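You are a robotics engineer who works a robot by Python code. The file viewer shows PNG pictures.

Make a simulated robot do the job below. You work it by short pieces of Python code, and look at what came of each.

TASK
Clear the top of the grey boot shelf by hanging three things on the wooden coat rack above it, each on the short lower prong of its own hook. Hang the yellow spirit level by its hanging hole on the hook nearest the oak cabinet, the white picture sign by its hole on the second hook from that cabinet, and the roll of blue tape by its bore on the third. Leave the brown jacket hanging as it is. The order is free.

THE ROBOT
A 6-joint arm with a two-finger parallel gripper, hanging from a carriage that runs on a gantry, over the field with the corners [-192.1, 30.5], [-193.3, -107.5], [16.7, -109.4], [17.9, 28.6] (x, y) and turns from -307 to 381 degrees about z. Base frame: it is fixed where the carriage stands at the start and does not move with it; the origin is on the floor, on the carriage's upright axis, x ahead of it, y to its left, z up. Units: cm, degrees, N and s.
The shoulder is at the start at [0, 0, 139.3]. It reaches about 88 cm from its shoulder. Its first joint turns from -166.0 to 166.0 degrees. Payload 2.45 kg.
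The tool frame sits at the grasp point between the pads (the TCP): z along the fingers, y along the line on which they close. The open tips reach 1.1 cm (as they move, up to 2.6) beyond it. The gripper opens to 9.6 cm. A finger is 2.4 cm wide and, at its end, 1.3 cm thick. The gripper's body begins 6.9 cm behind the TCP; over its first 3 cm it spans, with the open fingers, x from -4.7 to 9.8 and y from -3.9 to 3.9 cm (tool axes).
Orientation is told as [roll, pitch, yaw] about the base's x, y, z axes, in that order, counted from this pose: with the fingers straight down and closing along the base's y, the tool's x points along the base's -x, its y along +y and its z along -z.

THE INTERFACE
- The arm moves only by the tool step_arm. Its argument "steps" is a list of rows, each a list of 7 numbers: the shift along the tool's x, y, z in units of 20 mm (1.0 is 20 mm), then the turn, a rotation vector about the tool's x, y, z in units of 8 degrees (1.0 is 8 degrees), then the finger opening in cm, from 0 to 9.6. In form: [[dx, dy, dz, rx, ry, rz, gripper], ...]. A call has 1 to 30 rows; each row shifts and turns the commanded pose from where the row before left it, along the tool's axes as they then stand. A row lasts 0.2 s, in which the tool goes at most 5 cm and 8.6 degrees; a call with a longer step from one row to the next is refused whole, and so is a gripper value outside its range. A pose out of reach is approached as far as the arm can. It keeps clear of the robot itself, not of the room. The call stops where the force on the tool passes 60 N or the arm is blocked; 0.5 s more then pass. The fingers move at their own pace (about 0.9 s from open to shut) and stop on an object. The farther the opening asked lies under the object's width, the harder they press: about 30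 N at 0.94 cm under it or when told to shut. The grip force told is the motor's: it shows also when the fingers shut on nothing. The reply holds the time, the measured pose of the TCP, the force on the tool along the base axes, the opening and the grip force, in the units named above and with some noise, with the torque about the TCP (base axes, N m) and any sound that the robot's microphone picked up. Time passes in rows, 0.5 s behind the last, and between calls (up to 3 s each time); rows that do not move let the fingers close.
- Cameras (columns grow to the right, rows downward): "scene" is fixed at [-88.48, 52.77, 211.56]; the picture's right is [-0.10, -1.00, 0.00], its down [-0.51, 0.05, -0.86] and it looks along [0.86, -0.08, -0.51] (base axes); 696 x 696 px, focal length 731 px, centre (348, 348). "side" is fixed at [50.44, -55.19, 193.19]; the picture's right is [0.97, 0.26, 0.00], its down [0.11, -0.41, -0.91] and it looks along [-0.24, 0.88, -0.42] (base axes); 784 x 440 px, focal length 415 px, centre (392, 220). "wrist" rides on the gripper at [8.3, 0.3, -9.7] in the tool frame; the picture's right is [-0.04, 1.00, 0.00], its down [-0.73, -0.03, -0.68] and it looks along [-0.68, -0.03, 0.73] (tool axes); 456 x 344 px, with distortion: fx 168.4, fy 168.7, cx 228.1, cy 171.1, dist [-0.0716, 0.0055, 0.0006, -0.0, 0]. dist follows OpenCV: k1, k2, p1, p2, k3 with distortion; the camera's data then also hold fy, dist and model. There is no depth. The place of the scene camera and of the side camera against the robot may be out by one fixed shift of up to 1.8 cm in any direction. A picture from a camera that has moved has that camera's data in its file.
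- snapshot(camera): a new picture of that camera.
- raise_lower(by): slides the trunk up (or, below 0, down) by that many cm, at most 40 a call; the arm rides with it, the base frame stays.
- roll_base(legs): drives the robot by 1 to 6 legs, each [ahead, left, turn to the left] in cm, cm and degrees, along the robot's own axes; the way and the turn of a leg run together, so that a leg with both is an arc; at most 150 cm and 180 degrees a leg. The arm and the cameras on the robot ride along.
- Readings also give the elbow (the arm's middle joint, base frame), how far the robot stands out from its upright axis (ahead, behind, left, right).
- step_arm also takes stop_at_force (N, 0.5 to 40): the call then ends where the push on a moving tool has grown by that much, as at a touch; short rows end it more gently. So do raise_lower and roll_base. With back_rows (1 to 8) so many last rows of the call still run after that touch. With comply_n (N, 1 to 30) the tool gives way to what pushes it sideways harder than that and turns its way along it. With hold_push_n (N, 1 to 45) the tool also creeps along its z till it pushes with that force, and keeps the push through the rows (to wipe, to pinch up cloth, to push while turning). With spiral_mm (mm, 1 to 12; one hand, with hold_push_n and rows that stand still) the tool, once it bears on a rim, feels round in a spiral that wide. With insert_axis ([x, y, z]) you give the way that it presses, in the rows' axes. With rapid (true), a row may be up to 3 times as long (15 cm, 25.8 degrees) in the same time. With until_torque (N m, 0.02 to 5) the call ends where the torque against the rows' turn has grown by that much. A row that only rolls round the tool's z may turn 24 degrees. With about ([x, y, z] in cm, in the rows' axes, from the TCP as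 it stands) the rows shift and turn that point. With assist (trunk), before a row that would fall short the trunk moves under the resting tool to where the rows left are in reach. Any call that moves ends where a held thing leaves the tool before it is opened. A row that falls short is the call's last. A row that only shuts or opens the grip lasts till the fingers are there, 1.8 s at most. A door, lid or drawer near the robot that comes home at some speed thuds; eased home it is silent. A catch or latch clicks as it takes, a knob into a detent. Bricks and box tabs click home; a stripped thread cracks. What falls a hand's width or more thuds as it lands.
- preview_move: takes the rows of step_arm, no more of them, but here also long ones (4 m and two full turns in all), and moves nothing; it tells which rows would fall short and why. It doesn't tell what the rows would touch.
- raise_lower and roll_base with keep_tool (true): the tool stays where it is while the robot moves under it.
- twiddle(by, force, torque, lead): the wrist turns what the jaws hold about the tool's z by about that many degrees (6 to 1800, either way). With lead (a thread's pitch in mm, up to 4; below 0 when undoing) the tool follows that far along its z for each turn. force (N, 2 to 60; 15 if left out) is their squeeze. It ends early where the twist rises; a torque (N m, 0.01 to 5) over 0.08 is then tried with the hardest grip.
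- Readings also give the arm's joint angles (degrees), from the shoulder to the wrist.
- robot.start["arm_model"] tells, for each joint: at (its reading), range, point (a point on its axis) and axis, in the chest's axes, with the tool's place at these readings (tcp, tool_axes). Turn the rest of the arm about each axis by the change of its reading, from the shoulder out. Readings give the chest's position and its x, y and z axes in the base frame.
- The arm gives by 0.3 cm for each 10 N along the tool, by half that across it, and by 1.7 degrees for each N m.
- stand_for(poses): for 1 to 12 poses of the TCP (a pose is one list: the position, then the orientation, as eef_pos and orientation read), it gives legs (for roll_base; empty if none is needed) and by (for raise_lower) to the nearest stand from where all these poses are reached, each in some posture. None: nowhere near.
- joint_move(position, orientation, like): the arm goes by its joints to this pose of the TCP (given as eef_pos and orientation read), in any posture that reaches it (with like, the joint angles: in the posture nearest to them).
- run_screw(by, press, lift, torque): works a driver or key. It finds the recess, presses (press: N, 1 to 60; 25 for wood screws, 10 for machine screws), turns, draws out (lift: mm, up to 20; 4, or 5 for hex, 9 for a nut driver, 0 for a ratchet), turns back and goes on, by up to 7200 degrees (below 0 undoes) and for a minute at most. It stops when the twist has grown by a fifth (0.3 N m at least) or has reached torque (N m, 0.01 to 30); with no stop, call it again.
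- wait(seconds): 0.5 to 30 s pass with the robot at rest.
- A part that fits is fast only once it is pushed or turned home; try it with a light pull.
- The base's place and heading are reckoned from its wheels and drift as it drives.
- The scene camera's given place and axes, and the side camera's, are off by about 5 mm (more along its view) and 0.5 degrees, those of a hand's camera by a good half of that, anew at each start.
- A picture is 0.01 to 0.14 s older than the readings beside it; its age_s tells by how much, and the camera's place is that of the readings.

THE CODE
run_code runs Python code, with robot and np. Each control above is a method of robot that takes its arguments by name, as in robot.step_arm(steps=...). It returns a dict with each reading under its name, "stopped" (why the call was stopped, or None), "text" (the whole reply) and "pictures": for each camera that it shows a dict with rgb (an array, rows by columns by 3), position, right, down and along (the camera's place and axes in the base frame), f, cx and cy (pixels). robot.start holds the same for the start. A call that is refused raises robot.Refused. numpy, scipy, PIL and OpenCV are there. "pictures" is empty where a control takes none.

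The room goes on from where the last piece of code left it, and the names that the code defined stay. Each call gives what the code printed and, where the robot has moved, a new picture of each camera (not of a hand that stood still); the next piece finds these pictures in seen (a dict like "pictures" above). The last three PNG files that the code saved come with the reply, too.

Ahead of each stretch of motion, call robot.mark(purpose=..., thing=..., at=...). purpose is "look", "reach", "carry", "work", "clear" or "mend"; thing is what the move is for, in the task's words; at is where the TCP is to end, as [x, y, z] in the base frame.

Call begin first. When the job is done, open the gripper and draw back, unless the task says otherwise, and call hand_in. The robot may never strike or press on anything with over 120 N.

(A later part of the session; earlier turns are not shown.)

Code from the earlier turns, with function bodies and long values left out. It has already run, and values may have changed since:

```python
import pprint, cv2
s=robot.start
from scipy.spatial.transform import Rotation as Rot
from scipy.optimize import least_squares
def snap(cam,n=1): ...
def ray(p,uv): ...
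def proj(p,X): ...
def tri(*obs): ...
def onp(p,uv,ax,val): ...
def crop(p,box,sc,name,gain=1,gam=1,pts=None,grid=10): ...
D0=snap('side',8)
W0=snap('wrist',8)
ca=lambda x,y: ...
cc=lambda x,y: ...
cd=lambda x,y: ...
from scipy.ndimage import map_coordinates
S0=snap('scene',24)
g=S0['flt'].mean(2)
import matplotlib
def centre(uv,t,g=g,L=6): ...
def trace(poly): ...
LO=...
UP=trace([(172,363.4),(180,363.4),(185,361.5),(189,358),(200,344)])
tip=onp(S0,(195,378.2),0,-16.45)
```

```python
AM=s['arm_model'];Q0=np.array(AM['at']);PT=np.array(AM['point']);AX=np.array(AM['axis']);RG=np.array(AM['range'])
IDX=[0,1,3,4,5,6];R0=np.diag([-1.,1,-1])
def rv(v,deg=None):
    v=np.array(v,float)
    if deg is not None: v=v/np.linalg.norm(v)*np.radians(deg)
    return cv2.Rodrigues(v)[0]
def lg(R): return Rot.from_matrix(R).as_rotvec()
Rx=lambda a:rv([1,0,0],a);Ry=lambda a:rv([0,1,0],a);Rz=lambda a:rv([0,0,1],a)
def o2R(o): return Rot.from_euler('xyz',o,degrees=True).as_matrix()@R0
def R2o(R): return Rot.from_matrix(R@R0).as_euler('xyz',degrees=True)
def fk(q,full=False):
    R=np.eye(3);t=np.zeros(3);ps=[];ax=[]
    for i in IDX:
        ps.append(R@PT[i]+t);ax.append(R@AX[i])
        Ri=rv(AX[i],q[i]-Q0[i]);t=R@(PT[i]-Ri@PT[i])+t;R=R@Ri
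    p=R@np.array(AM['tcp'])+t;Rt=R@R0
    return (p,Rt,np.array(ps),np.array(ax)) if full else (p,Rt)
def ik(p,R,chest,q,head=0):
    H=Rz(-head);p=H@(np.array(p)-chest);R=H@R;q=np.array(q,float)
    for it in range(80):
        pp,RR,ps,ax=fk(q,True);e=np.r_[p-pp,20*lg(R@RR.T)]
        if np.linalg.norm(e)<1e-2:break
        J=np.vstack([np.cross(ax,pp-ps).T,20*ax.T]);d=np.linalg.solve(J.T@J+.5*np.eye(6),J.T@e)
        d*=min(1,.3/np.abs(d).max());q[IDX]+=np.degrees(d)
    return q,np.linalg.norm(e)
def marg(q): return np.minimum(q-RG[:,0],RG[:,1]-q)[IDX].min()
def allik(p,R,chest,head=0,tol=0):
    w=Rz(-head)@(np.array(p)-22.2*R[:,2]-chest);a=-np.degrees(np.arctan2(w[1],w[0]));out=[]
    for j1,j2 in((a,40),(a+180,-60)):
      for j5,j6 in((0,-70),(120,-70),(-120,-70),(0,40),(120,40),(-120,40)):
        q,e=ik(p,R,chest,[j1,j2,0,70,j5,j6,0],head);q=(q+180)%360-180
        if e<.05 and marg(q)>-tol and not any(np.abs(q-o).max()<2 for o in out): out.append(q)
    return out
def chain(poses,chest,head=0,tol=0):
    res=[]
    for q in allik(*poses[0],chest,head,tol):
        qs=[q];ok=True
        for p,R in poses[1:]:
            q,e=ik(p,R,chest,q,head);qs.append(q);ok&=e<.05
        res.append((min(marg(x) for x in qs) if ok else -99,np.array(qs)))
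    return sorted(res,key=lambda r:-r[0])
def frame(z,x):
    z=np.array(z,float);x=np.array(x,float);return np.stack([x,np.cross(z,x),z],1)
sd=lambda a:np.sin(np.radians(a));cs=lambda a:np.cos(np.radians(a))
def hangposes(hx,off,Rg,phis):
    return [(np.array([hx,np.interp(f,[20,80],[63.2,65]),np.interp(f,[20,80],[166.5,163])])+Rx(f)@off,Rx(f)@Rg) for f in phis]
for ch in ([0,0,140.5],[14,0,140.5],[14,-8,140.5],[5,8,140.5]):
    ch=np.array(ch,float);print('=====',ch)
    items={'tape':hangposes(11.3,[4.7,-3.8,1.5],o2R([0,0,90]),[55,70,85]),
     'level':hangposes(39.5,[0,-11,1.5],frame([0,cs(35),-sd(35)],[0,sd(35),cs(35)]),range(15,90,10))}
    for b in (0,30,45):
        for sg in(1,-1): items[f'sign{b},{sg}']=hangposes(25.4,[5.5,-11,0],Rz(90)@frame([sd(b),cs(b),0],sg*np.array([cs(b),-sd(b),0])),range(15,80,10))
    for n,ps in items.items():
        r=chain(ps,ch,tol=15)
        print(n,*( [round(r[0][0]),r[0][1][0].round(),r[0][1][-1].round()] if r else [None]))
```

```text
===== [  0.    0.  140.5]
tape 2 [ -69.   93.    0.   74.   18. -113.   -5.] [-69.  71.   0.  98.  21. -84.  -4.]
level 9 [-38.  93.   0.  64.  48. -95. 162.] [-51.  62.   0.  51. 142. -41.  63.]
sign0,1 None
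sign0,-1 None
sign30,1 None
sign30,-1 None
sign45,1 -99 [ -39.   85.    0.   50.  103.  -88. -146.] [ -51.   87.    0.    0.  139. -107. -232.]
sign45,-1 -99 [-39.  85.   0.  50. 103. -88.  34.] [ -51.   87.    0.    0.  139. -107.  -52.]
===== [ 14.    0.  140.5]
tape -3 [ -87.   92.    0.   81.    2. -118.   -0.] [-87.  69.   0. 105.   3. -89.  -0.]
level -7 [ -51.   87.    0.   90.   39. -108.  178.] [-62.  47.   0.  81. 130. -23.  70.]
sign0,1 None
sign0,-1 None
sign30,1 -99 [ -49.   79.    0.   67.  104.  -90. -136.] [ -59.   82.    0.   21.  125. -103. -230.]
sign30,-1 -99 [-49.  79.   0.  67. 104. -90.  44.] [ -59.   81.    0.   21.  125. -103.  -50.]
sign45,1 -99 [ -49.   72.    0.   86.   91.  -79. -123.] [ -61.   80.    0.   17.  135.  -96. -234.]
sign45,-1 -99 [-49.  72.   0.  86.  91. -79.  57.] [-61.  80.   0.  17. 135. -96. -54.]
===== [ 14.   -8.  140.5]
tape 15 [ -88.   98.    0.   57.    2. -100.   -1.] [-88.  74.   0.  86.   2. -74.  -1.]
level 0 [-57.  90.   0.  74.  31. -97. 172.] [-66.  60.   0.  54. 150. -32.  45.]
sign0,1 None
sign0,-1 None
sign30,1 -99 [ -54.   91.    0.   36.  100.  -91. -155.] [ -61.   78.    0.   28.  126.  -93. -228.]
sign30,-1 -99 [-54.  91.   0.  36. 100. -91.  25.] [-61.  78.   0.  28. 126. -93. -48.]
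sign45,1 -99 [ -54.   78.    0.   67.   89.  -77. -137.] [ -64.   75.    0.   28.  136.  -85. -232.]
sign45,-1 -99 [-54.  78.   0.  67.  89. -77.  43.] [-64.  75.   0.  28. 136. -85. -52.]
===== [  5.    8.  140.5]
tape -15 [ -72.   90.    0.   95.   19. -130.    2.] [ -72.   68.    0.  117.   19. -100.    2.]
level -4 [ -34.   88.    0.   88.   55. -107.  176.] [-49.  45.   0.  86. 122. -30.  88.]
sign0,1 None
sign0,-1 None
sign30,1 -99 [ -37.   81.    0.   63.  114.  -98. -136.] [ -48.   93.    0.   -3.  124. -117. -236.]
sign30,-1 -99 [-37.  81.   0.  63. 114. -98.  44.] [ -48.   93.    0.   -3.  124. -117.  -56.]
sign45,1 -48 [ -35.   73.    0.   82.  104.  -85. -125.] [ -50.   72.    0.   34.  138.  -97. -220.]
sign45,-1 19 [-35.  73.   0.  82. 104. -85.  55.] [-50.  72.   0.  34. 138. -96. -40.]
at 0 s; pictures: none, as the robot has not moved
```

```python
RL=lambda a:frame([0,cs(a),-sd(a)],[0,sd(a),cs(a)])
RS=lambda b:frame([sd(b),cs(b),0],-np.array([cs(b),-sd(b),0]))
for ch in ([0,6,140.5],[0,10,140.5],[-4,10,140.5],[4,5,140.5],[8,14,140.5],[0,-5,140.5]):
    ch=np.array(ch,float);print('=====',ch)
    items={'tape':hangposes(11.3,[4.7,-3.8,1.5],Rx(12)@o2R([0,0,90]),[55,70,85]),
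     'level':hangposes(39.5,[0,-11,1.5],RL(35),range(15,90,10))}
    for b in (35,45,55): items[f'sign{b}']=hangposes(25.4,[5.5,-11,0],Rz(90)@RS(b),range(15,80,10))
    for n,ps in items.items():
        r=chain(ps,ch,tol=15)
        print(n,*( [round(r[0][0]),r[0][1][0].round(),r[0][1][-1].round()] if r else [None]))
for ch in ([0,0,140],[0,0,130],[0,0,120],[0,6,140],[0,6,125],[0,6,115]):
    ch=np.array(ch,float);print('== pick',ch)
    for n,p,R in [('tape',[47.1,33.7,84],o2R([0,0,90])),('push',[21.7,52,83],o2R([0,0,90])),('push2',[21.7,38,83],o2R([0,0,90])),('sign',[19.8,24.5,81.4],RS(45)),('level',[56.7,47,83.4],RL(35))]:
        print(n,*[q.round() for q in allik(p,R,ch,tol=10)])
```

```text
===== [  0.    6.  140.5]
tape 0 [ -65.   84.    0.   98.   25. -115.    1.] [-66.  61.   0. 115.  25. -79.  -2.]
level 4 [ -33.   90.    0.   74.   54. -101.  167.] [-47.  53.   0.  70. 132. -36.  78.]
sign35 -99 [-35.  86.   0.  48. 111. -99.  35.] [ -47.   82.    0.   16.  134. -110.  -44.]
sign45 -99 [-34.  79.   0.  66. 106. -88.  44.] [ -48.   89.    0.   -3.  136. -110.  -52.]
sign55 -99 [-34.  73.   0.  79.  98. -80.  53.] [ -50.   81.    0.   11.  145. -101.  -48.]
===== [  0.   10.  140.5]
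tape -6 [ -62.   84.    0.  105.   30. -121.    5.] [-63.  60.   0. 122.  27. -85.   1.]
level 1 [ -28.   89.    0.   80.   59. -104.  170.] [-44.  48.   0.  80. 126. -35.  87.]
sign35 -99 [-32.  82.   0.  59. 114. -98.  42.] [ -45.   91.    0.   -3.  130. -118.  -51.]
sign45 -99 [-31.  76.   0.  73. 109. -89.  49.] [ -46.   83.    0.   10.  138. -109.  -46.]
sign55 18 [-30.  71.   0.  85. 100. -81.  57.] [-47.  67.   0.  38. 146. -90. -38.]
===== [ -4.   10.  140.5]
tape -2 [ -57.   84.    0.  102.   35. -117.    3.] [-57.  61.   0. 118.  33. -82.  -1.]
level 8 [ -26.   91.    0.   70.   59. -101.  163.] [-41.  53.   0.  70. 131. -40.  83.]
sign35 -99 [ -30.   89.    0.   41.  114. -104.   33.] [ -42.   90.    0.   -1.  133. -120.  -47.]
sign45 -99 [-28.  81.   0.  60. 110. -93.  42.] [ -43.   79.    0.   17.  141. -107.  -40.]
sign55 -99 [-28.  75.   0.  75. 103. -84.  51.] [ -45.   81.    0.   10.  146. -104.  -44.]
===== [  4.    5.  140.5]
tape -1 [ -71.   84.    0.  100.   19. -116.    1.] [-72.  61.   0. 116.  19. -80.  -1.]
level 0 [ -37.   89.    0.   82.   51. -104.  172.] [-51.  49.   0.  77. 129. -31.  79.]
sign35 -99 [-38.  81.   0.  60. 109. -94.  41.] [ -50.   85.    0.   10.  131. -110.  -49.]
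sign45 -99 [-37.  75.   0.  75. 103. -85.  50.] [ -51.   85.    0.    5.  137. -107.  -51.]
sign55 20 [-37.  71.   0.  87.  94. -78.  58.] [-53.  74.   0.  25. 144. -93. -46.]
===== [  8.   14.  140.5]
tape None
level -82 [ -29.   87.    0.   99.   63. -113. -174.] [ -47.   37.    0.  103.  107.  -27. -254.]
sign35 20 [-33.  72.   0.  88. 115. -90.  59.] [-47.  62.   0.  60. 135. -95. -28.]
sign45 25 [-31.  69.   0.  98. 107. -83.  66.] [-49.  56.   0.  69. 139. -84. -27.]
sign55 21 [-31.  66.   0. 107.  97. -79.  74.] [-51.  50.   0.  76. 143. -72. -28.]
===== [  0.   -5.  140.5]
tape 19 [-71.  88.   0.  74.  18. -96.  -6.] [-71.  67.   0.  91.  22. -62.  -8.]
level -99 [-43.  97.   0.  51.  44. -88. 157.] [-53.  82.   0.   8. 154. -59.  44.]
sign35 None
sign45 -99 [-42.  95.   0.  25. 101. -88.  20.] [ -53.   86.    0.    4.  140. -103.  -52.]
sign55 -99 [-43.  82.   0.  54.  94. -77.  36.] [-55.  87.   0.  -2. 146. -98. -55.]
== pick [  0.   0. 140.]
tape
push [-67.  52.   0.  13.   0. -65. -23.] [113. -64.   0.  13.   0.  51. 157.]
push2 [-60.  16.   0.  78.   0. -93. -30.]
sign [-65. -21.   0.  65.  27.  49.  71.] [ -65.  -21.    0.   65. -153.  -49. -109.] [ 115.  -39.    0.   65.   22. -114.  -81.]
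level
== pick [  0.   0. 130.]
tape [-36.  44.   0.  51.   0. -95. -54.]
push [-67.  40.   0.  56.   0. -96. -23.]
push2 [ -60.   18.    0.   94.    0. -112.  -30.]
sign [-65. -32.   0.  96.  39.  33.  55.] [ -65.  -32.    0.   96. -141.  -33. -125.]
level
== pick [  0.   0. 120.]
tape [ -36.   47.    0.   65.    0. -111.  -54.]
push [ -67.   43.    0.   70.    0. -113.  -23.]
push2
sign [-65. -39.   0. 119.  64.  22.  27.] [ -65.  -39.    0.  119. -116.  -22. -153.]
level
== pick [  0.   6. 140.]
tape [-30.  39.   0.  41.   0. -80. -60.]
push [-65.  30.   0.  56.   0. -86. -25.]
push2 [-56.   7.   0.  89.   0. -96. -34.]
sign [-35. -26.   0.  68. 166. -49. -81.] [-34. -26.   0.  68. -14.  49.  99.] [ 146.  -36.    0.   68.  -12. -121.  -96.]
level
== pick [  0.   6. 125.]
tape [ -30.   38.    0.   71.    0. -109.  -60.]
push [ -65.   31.    0.   82.    0. -113.  -25.]
push2 [ -56.   13.    0.  111.    0. -124.  -34.]
sign [-34. -43.   0. 110. 155. -25. -67.] [-35. -43.   0. 110. -25.  25. 113.]
level
== pick [  0.   6. 115.]
tape [ -30.   44.    0.   79.    0. -124.  -60.]
push
push2
sign [-34. -50.   0. 132. 127. -13. -38.] [-35. -50.   0. 132. -53.  13. 142.]
level [-22.  53.   0.  43.  52. -76. 108.]
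at 0 s; pictures: none, as the robot has not moved
```

```python
def state(n=4):
    rs=[robot.snapshot(camera='wrist') for i in range(n)]
    return rs
r=robot.snapshot(camera='wrist');print(list(r.keys()))
LAST=s
def cur(r=None):
    r=r or LAST;return np.array(r['eef_pos'],float),o2R(r['orientation'])
def rows_for(poses,start,grip):
    p,R=start;rows=[];gs=np.broadcast_to(grip,len(poses))
    for (p2,R2),g_ in zip(poses,gs):
        rows.append([*(R.T@(p2-p)/2),*(np.degrees(lg(R.T@R2))/8),float(g_)]);p,R=p2,R2
    return [[float(x) for x in r] for r in rows]
def spath(way,start,v=4.,w=7.5,smooth=.12):
    pts=[start]+[(np.array(p,float),R) for p,R in way];P=[];Q=[]
    for (a,A),(b,B) in zip(pts,pts[1:]):
        rr=lg(A.T@B);n=max(2,int(20*max(np.linalg.norm(b-a)/v,np.degrees(np.linalg.norm(rr))/w)))
        for t in np.arange(n)/n:P.append(a+(b-a)*t);Q.append(Rot.from_matrix(A@rv(rr*t)).as_quat())
    P.append(pts[-1][0]);Q.append(Rot.from_matrix(pts[-1][1]).as_quat());P=np.array(P);Q=np.array(Q)
    for i in range(1,len(Q)):
        if Q[i]@Q[i-1]<0:Q[i]*=-1
    X=np.c_[P,Q];k=41;X=np.r_[[X[0]]*(k-1),X,[X[-1]]*(k-1)]
    X=np.stack([np.convolve(X[:,i],np.ones(k)/k,'valid') for i in range(7)],1)
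    n=int(np.ceil((len(X)-1)/20));ii=np.round(np.linspace(0,len(X)-1,n+1)).astype(int)[1:]
    return [(X[i,:3],Rot.from_quat(X[i,3:]).as_matrix()) for i in ii]
def show(r):
    print({k:r[k] for k in ('t','eef_pos','orientation','force','torque','gripper_width','grasp_force','joint angles','chest position','stopped') if k in r})
    known=('t:','eef_pos','orientation','force:','torque:','gripper_width','grasp_force','joint angles','elbow','trunk travel','robot x','stands out','chest')
    for l in r['text'].split('\n'):
        if not l.startswith(known):print('  >>',l)
CMD=cur(s);GR=9.6
def run(poses,grip=None,quiet=False,**kw):
    global LAST,CMD,GR
    grip=GR if grip is None else grip
    rows=rows_for(poses,CMD,grip)
    for i in range(0,len(rows),30):
        r=robot.step_arm(steps=rows[i:i+30],**kw);LAST=r
        if r['stopped']:break
    GR=rows[-1][6]
    CMD=cur(r) if r['stopped'] else poses[-1]
    if not quiet:
        show(r);p,R=cur(r);print('  err',p-poses[-1][0],np.degrees(lg(R@poses[-1][1].T)))
    return r
def go(way,grip=None,v=4.,w=7.5,**kw): return run(spath(way,CMD,v,w),grip,**kw)
def check(poses):
    q=np.array(LAST['joint angles'],float);ch=np.array(LAST['chest position']);m=999;j=0
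    for p,R in poses:
        q2,e=ik(p,R,ch,q,LAST['robot x, y, heading'][2]);j=max(j,np.abs(q2-q).max());q=q2;m=min(m,marg(q) if e<.05 else -99)
    print('check n',len(poses),'margin',round(m,1),'maxjump',round(j,1),q.round());return m
Rt=Rx(15)@o2R([0,0,90]);pt=np.array([47.1,33.7,84.])
path=spath([(pt-17*Rt[:,2],Rt)],CMD)
if check(path)>-1:
    robot.mark(purpose='reach',thing='roll of blue tape',at=list(pt))
    run(path,5.0)
    W1=snap('wrist',8);S1=snap('scene',8);D1=snap('side',8)
    crop(W1,(0,0,456,344),3,'a.png',gam=.75,grid=20);crop(D1,(330,330,540,440),6,'b.png',gam=.75);crop(S1,(290,330,480,560),5,'c.png',gam=.75)
```

```text
['stopped', 'text', 'taken', 'pictures']
check n 15 margin -1.2 maxjump 4.8 [ -27.   35.    0.   79.   14. -107.  -58.]
at 0 s; pictures: none, as the robot has not moved
```

```python
path=spath([([56,11,103],Rx(8)@o2R([0,0,30])),(pt-16*Rt[:,2],Rt)],CMD)
m=check(path);print(robot.preview_move(steps=rows_for(path,CMD,5.0))['text'])
if m>-.5:
    robot.mark(purpose='reach',thing='roll of blue tape',at=list(pt))
    run(path,5.0)
    W1=snap('wrist',8);S1=snap('scene',8);D1=snap('side',8)
    crop(W1,(0,0,456,344),3,'a.png',gam=.75,grid=20);crop(D1,(330,330,540,440),6,'b.png',gam=.75);crop(S1,(290,330,480,560),5,'c.png',gam=.75)
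```

```text
check n 15 margin 0.3 maxjump 4.8 [ -27.   35.    0.   78.   14. -105.  -59.]
every row is in reach
{'t': 3.5, 'eef_pos': [47.11, 29.71, 99.47], 'orientation': [-0.3, -15.1, 90.2], 'force': [-0.1, -0.6, -0.1], 'torque': [0.0, 0.0, 0.0], 'gripper_width': 4.92, 'grasp_force': 0.0, 'joint angles': [-26.9, 35.2, 0.0, 77.6, 13.9, -105.2, -58.6], 'chest position': [-0.01, 0.06, 139.39], 'stopped': None}
  >> joints allow a turn about the tool's z of: [230.0, -110.0]
  err [0.01 0.15 0.02] [ 0.1  -0.29  0.12]
at 4 s; pictures: scene, wrist, side, a.png, b.png, c.png
```

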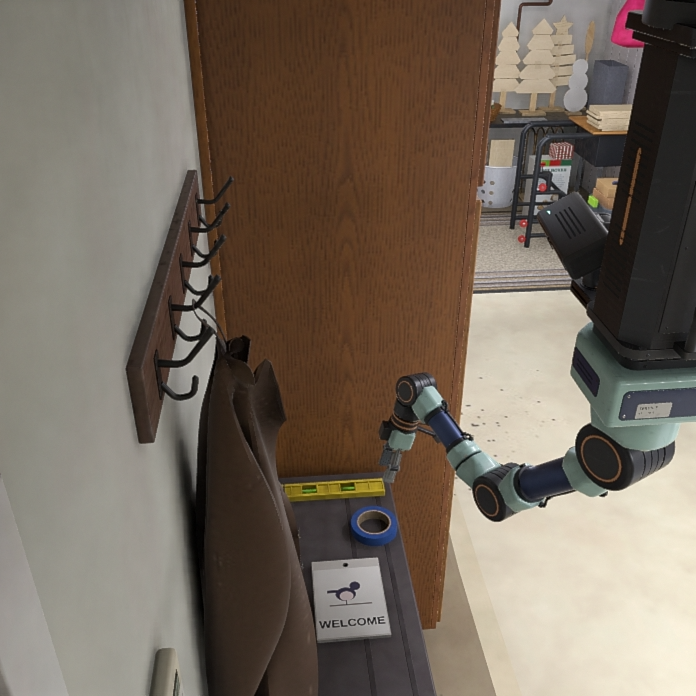

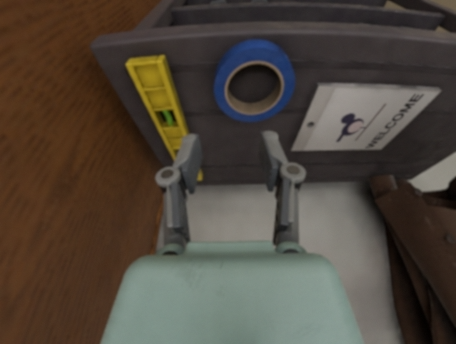

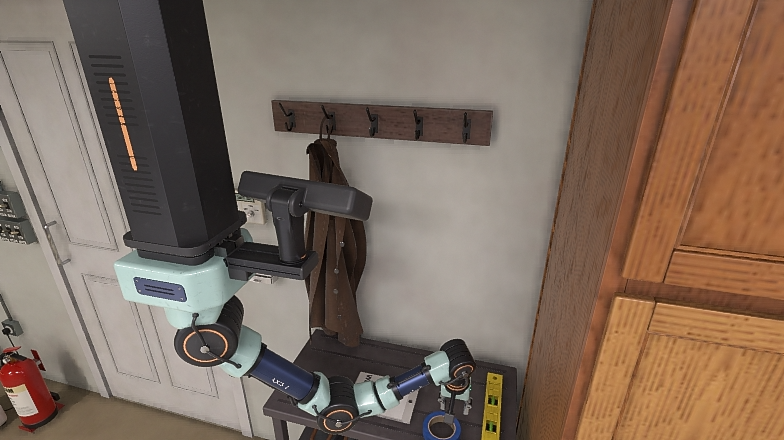

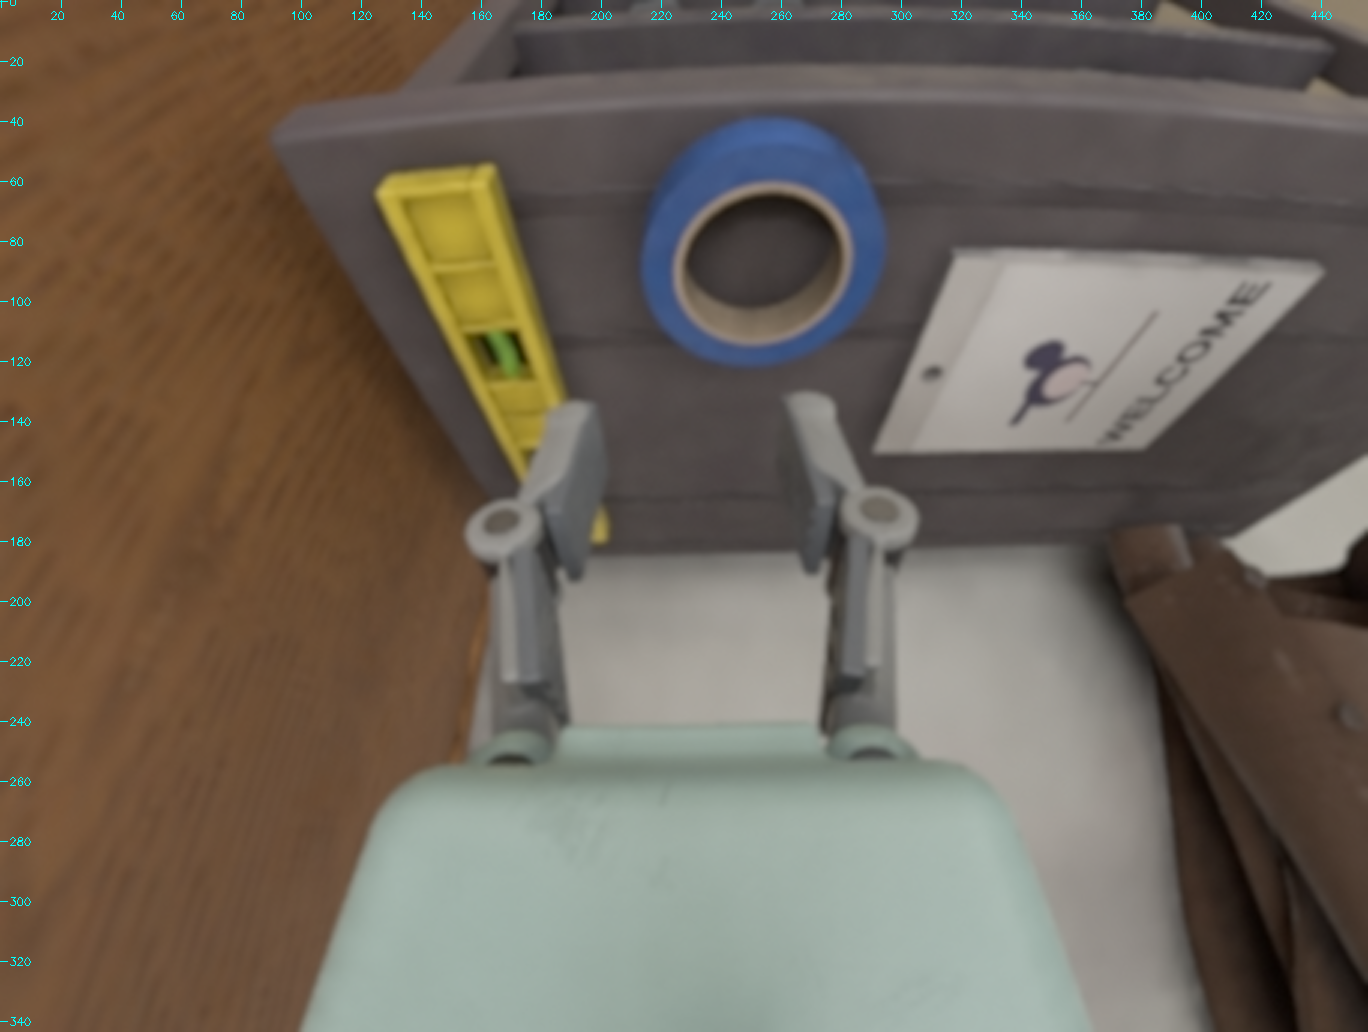

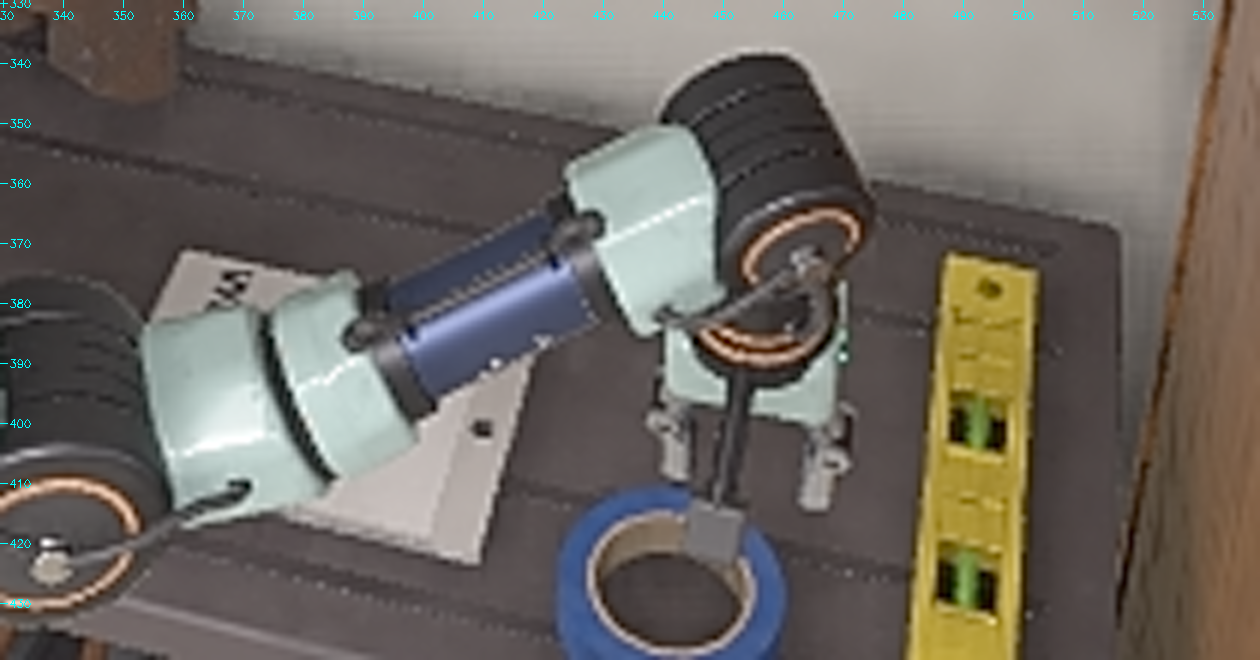

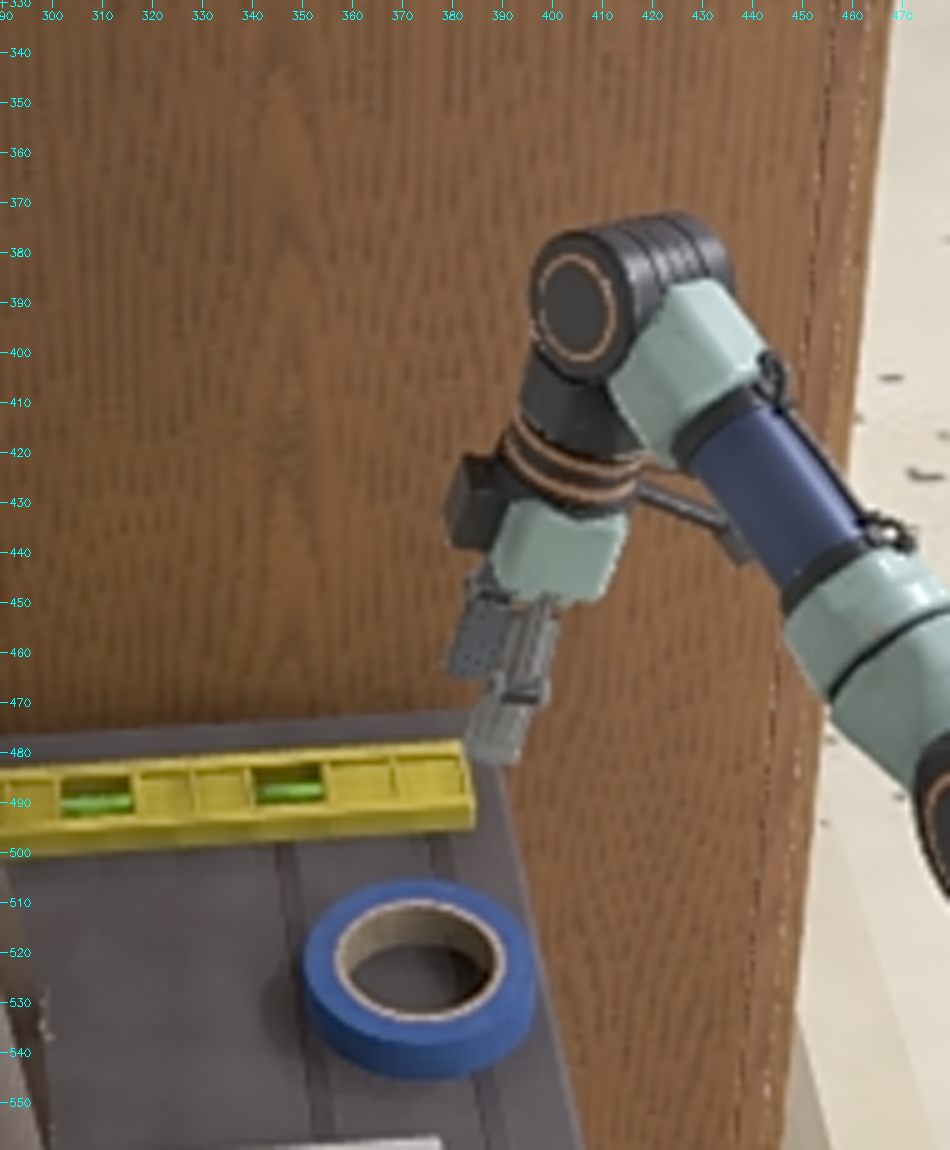

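```python
crop(W1,(80,25,215,140),9,'a.png',gam=.7);crop(W1,(280,70,450,160),8,'b.png',gam=.7);crop(W0,(335,35,456,110),10,'c.png',gam=.7)
print(robot.snapshot(camera='wrist')['text'])
for i in range(4):
    p=robot.snapshot(camera='wrist')['pictures']['wrist'];print(p['position'],p['along']*100)
```

```text
taken
[ 46.87  19.11 106.63] [  2.85  84.63 -53.19]
[ 46.87  19.11 106.63] [  2.85  84.63 -53.19]
[ 46.87  19.11 106.63] [  2.85  84.63 -53.19]
[ 46.87  19.11 106.63] [  2.85  84.63 -53.19]
at 4 s; pictures: a.png, b.png, c.png
```

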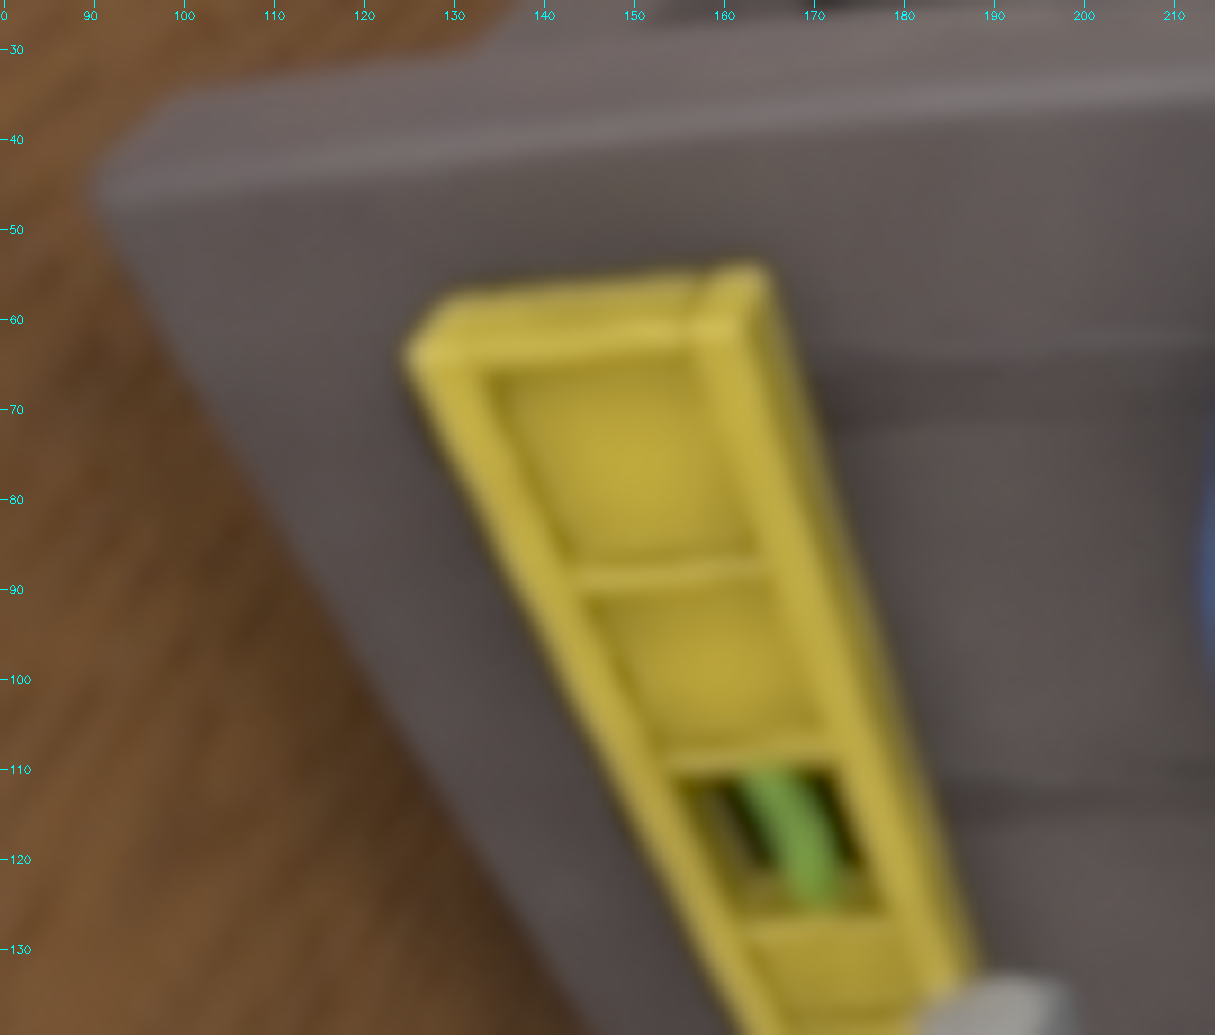

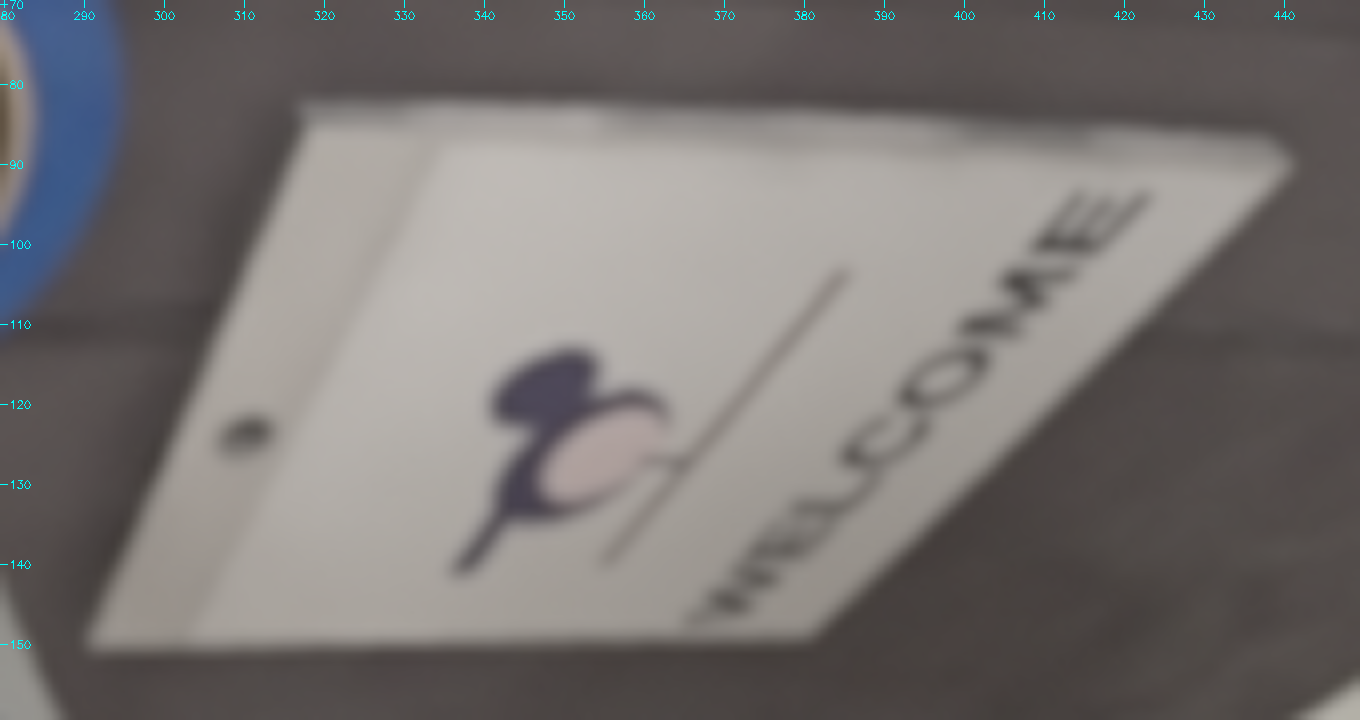

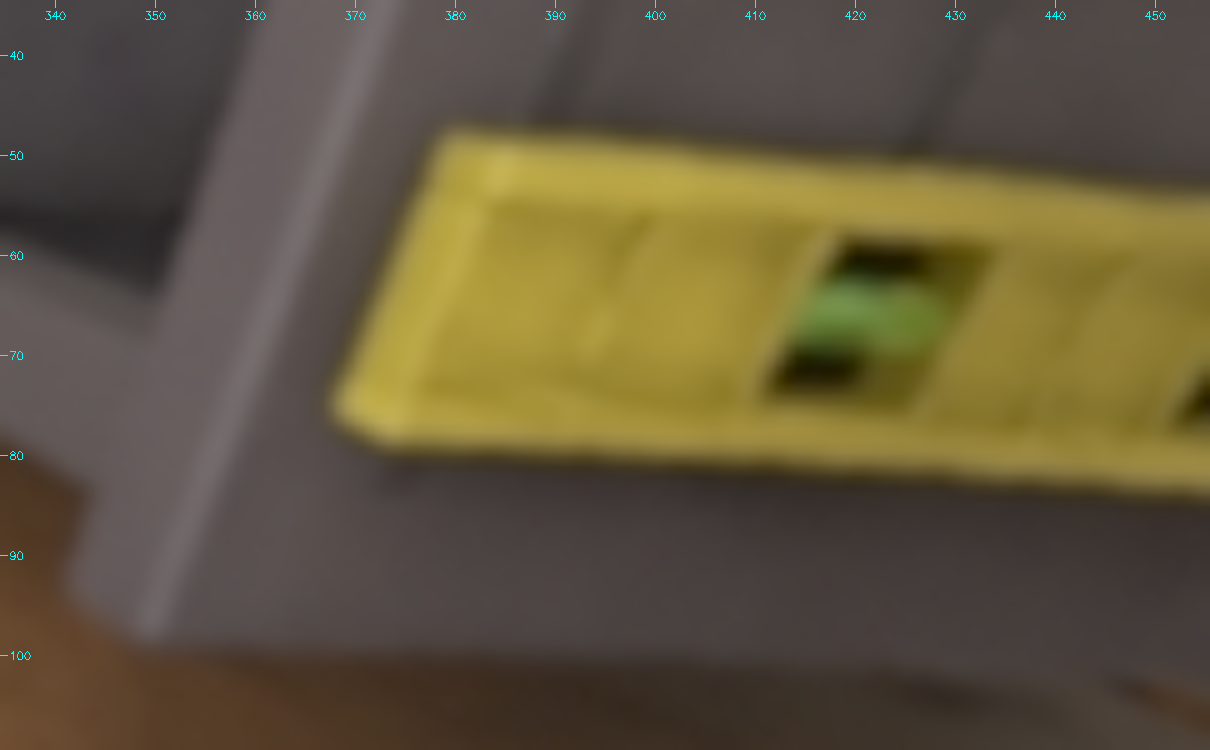

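```python
def uvc(box,sc): return lambda x,y:(box[0]+x/sc-.5,box[1]+y/sc-.5)
A=uvc((80,25),9);B=uvc((280,70),8);C=uvc((335,35),10);E=uvc((330,330),6);F=uvc((300,550),9);G=uvc((275,465),9)
PIC={'S':S0,'D':D0,'W0':W0,'W1':W1}
TP={'W1':cur()}
OBS={
 'shole':{'S':F(410,133),'D':E(483,428),'W1':B(246,438)},
 'sTL':{'S':F(103,107),'D':cd(682,257),'W1':B(84,653)},
 'sTR':{'S':F(703,66),'D':E(480,563),'W1':B(305,127)},
 'sBL':{'S':F(155,812),'D':E(184,249),'W1':B(818,641)},
 'sBR':{'S':F(823,759),'W1':B(1296,165)},
 'head':{'S':F(493,321),'W1':B(545,388)},
 'foot':{'S':F(419,491),'W1':B(685,467)},
 'lv1':{'S':G(969,117),'W1':A(402,353),'W0':C(386,449)},
 'lv2':{'S':G(992,233),'W1':A(738,315),'W0':C(503,131)},
 'lv3':{'S':G(990,275),'W1':A(768,263),'W0':C(443,131)},
 'lv4':{'W1':A(447,296),'W0':C(328,411)},
 'shc':{'S':G(1012,65),'W1':A(90,197),'W0':C(146,650)},
}
for n,a,c in [('up1',(486,112),(1028,166)),('up2',(472,218),(774,153)),('up3',(455,347),(537,141)),('up4',(433,508),(311,130)),('up5',(404,717),(100,119))]: OBS[n]={'S':ca(*a),'D':cc(*c)}
TOBS=[('W1','W1',(166.7,173.2),1),('W1','W1',(292.5,169.7),-1),('D','W1',E(663,422),-1),('D','W1',E(835,459),1)]
SIG={}
def adj(p,dt,dr,local=False):
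    q=dict(p);M=np.stack([p['right'],p['down'],p['along']],1)
    if local: dt=M@dt;dr=M@dr
    M=rv(np.radians(dr))@M;q['position']=p['position']+dt;q['right'],q['down'],q['along']=M.T;return q
def cS(p): return adj(p,PAR[0:3]+PAR[3:6],PAR[6:9])
def cD(p): return adj(p,PAR[0:3]+PAR[9:12],PAR[12:15])
def cW(p): return adj(p,PAR[15:18],PAR[18:21],True)
EXTRA=[]
def BA(verbose=True):
    global PAR,CAM,X3
    ws=[k for k in PIC if k[0]=='W'];names=list(OBS)
    x0=np.r_[np.zeros(21+6*len(ws)),[1.2,-3.9,-2],np.concatenate([tri(*[(PIC[k],uv) for k,uv in OBS[n].items()])[0] for n in names])]
    sg=np.r_[[1]*3,[.35]*3,[.35]*3,[.35]*3,[.35]*3,[.2]*3,[.25]*3,np.tile([.04]*3+[.08]*3,len(ws))];n0=len(sg)
    def f(x):
        global PAR,CAM,X3
        PAR=x[:21];CAM={'S':cS(PIC['S']),'D':cD(PIC['D'])}
        for i,k in enumerate(ws):CAM[k]=adj(cW(PIC[k]),x[21+6*i:24+6*i],x[24+6*i:27+6*i])
        X3=dict(zip(names,x[n0+3:].reshape(-1,3)));r=[x[:n0]/sg];X3['piv']=x[n0:n0+3]
        for n in names:
            for k,uv in OBS[n].items(): r.append((proj(CAM[k],X3[n])[0]-uv)/(.6 if k[0]=='W' else .4)/SIG.get(n,1))
        for k,t,uv,s_ in TOBS: r.append((proj(CAM[k],TP[t][0]+TP[t][1]@(X3['piv']*[1,s_,1]))[0]-uv)/.5)
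        r.append([(X3[n][2]-X3['shole'][2])/.03 for n in('sTL','sTR','sBL','sBR','head','foot')])
        for i in range(1,5):
            d=X3[f'up{i}']-X3['up5'];r.append([d[2]/.03,(d[1]+.009*d[0])/.08,(d[0]-(5-i)/4*(X3['up1'][0]-X3['up5'][0]))/.03])
        for e in EXTRA:r.append(e(X3))
        return np.concatenate(r)
    o=least_squares(f,x0,loss='soft_l1',f_scale=2);r=f(o.x);sdv=np.sqrt(np.diag(np.linalg.inv(o.jac.T@o.jac)))
    print('rms',r.std(),'max',np.abs(r).max(),PAR.reshape(-1,3).tolist() if 0 else PAR,X3['piv'])
    if verbose:
        for i,n in enumerate(names):print(n,X3[n],sdv[n0+3+3*i:n0+6+3*i])
BA()
```

```text
rms 0.5042191603188241 max 2.5571343680074676 [ 0.99  0.78  0.27 -0.02 -0.01  0.09 -0.23 -0.34 -0.38  0.13  0.1  -0.06 -0.03 -0.11 -0.17  0.08  0.15  0.18 -0.04 -0.3  -0.05] [ 1.11 -3.9  -2.09]
shole [32.35 41.24 83.22] [0.11 0.24 0.26]
sTL [34.07 49.06 83.22] [0.11 0.26 0.26]
sTR [33.97 33.4  83.21] [0.1  0.21 0.26]
sBL [12.49 49.14 83.22] [0.15 0.26 0.26]
sBR [12.45 33.65 83.21] [0.17 0.22 0.26]
head [25.99 39.79 83.22] [0.13 0.24 0.26]
foot [21.01 42.19 83.22] [0.14 0.24 0.26]
lv1 [60.33 28.56 84.4 ] [0.22 0.21 0.39]
lv2 [55.24 28.52 84.37] [0.17 0.21 0.38]
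lv3 [55.29 28.55 82.71] [0.16 0.21 0.39]
lv4 [60.22 28.53 82.63] [0.24 0.25 0.46]
shc [64.97 26.65 82.41] [0.29 0.19 0.43]
up1 [ 41.27  60.81 172.25] [0.21 0.35 0.42]
up2 [ 27.32  60.92 172.25] [0.22 0.35 0.42]
up3 [ 13.39  61.03 172.24] [0.24 0.35 0.42]
up4 [ -0.56  61.14 172.25] [0.27 0.35 0.42]
up5 [-14.5   61.28 172.25] [0.3  0.35 0.42]
at 4 s; pictures: none, as the robot has not moved
```

```python
def samp(p,X,ch=None):
    uv=proj(p,X);im=p['flt']@np.array(ch if ch is not None else [.3,.59,.11]);return map_coordinates(im,[uv[:,1],uv[:,0]],order=3 if len(uv)>1 else 1,mode='nearest')
def ring(c,r,th): return np.c_[c[0]+r*cs(th),c[1]+r*sd(th),np.full(np.shape(r*th),c[2])]
from scipy.optimize import minimize
th=np.arange(0,360,6.);cams=[CAM['W1'],cS(S1),cD(D1)]
o=minimize(lambda x:-sum(samp(p,ring(x[:3],x[3],th),[1,0,0]).mean() for p in cams),[43.8,33.1,84.8,3.95],method='Nelder-Mead',options=dict(initial_simplex=np.array([43.8,33.1,84.8,3.95])+np.r_[np.zeros((1,4)),np.eye(4)*.2]));TC=o.x;print(TC)
th=np.arange(0,360,10.)
pts=np.r_[ring(TC,3.81,th),ring(TC,5.6,th),ring(TC-[0,0,2.4,0],5.6,th),ring(TC-[0,0,2.4,0],3.81,th)]
crop(W1,(205,30,305,130),10,'a.png',gam=.7,pts=proj(CAM['W1'],pts));crop(S1,(345,500,402,552),16,'b.png',gam=.7,pts=proj(cams[1],pts))
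```

```text
[43.71 33.06 84.93  3.92]
at 4 s; pictures: a.png, b.png
```

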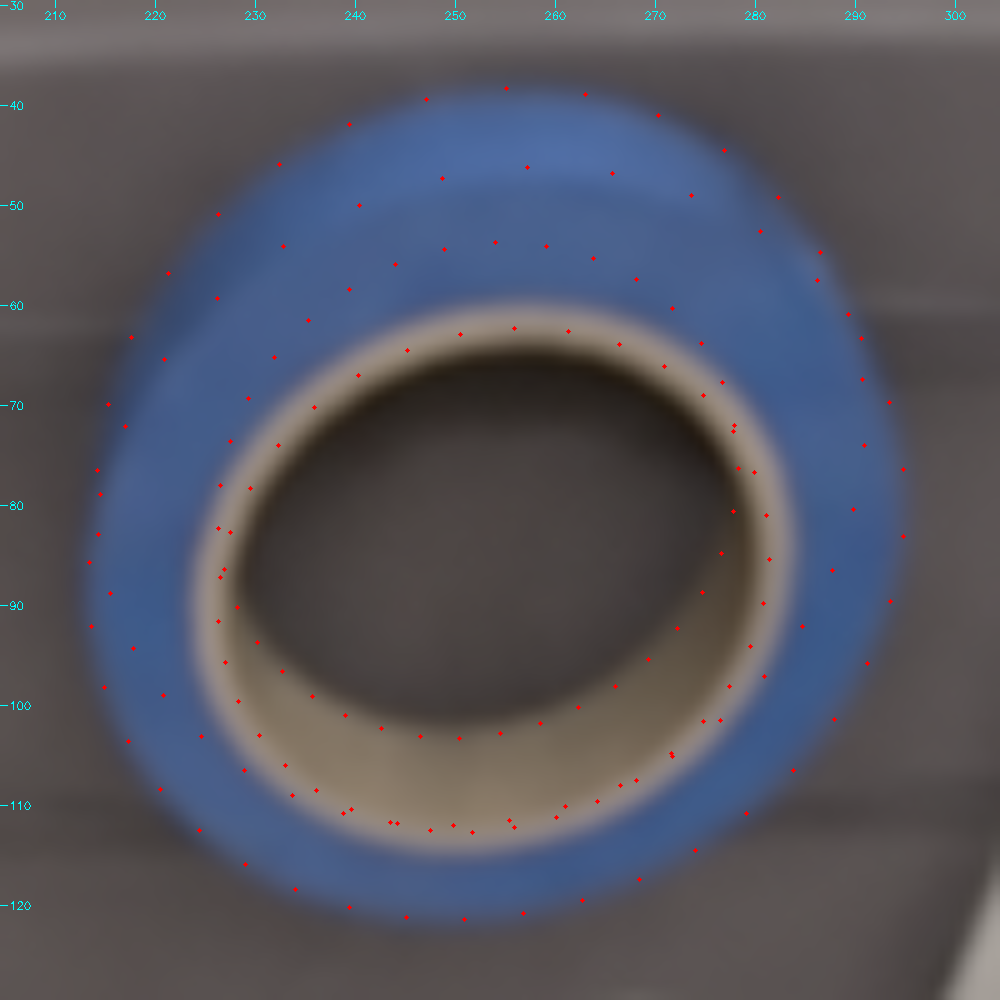

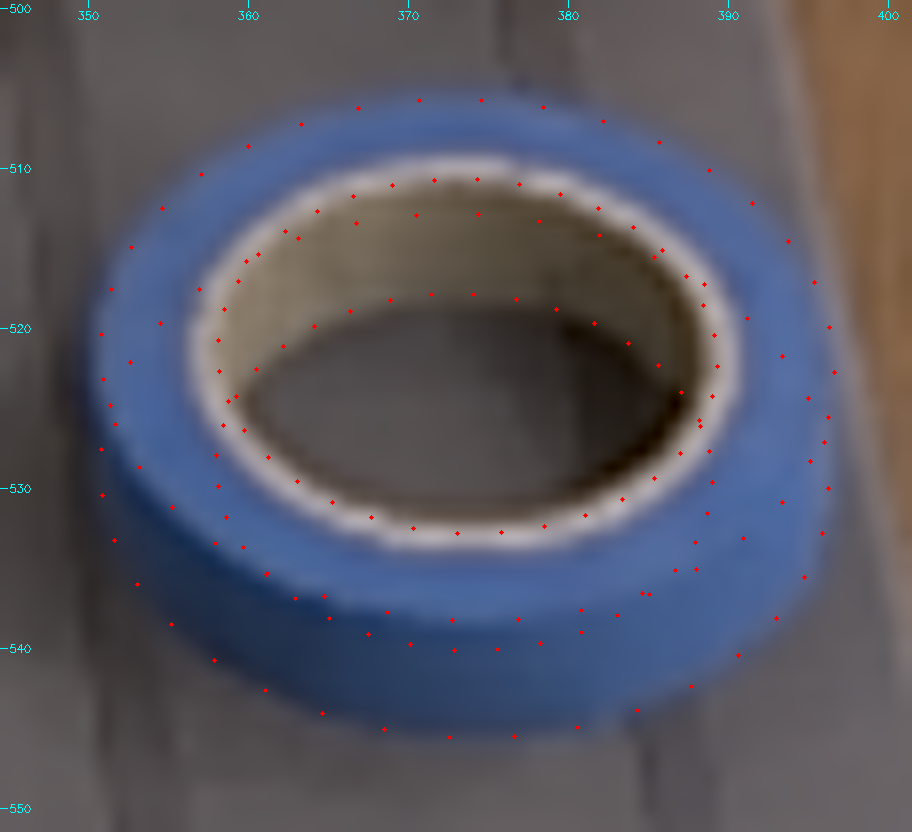

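```python
pt=np.array([48.41,32.64,85.55])
robot.mark(purpose='reach',thing='roll of blue tape',at=list(pt))
r=go([(pt-6*Rt[:,2],Rt),(pt,Rt)],5.0,v=2.2)
W2=snap('wrist',8);TP['W2']=cur()
if np.linalg.norm(r['force'])<4:
    r=run([CMD],0.0)
W3=snap('wrist',8);TP['W3']=cur()
crop(W2,(0,0,456,344),3,'a.png',gam=.75,grid=20)
```

```text
{'t': 5.6, 'eef_pos': [48.38, 32.75, 85.5], 'orientation': [-0.2, -15.2, 90.2], 'force': [0.8, 0.5, 0.0], 'torque': [-0.01, 0.04, 0.03], 'gripper_width': 4.92, 'grasp_force': 0.2, 'joint angles': [-29.1, 40.5, 0.0, 41.5, 13.7, -74.9, -63.7], 'chest position': [0.0, 0.06, 139.39], 'stopped': None}
  >> joints allow a turn about the tool's z of: [230.0, -100.0]
  err [-0.03  0.11 -0.05] [ 0.2  -0.19  0.15]
{'t': 6.6, 'eef_pos': [48.37, 32.71, 85.64], 'orientation': [-0.3, -15.2, 90.2], 'force': [0.2, -0.3, -0.8], 'torque': [-0.02, -0.07, 0.0], 'gripper_width': 2.01, 'grasp_force': 29.2, 'joint angles': [-29.1, 40.4, 0.0, 41.7, 13.6, -74.8, -63.8], 'chest position': [-0.01, 0.06, 139.38], 'stopped': None}
  >> mean force: [-0.19, 0.03, 0.19]
  >> joints allow a turn about the tool's z of: [230.0, -100.0]
  err [-0.04  0.07  0.09] [ 0.2  -0.29  0.12]
at 7 s; pictures: scene, wrist, side, a.png
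```

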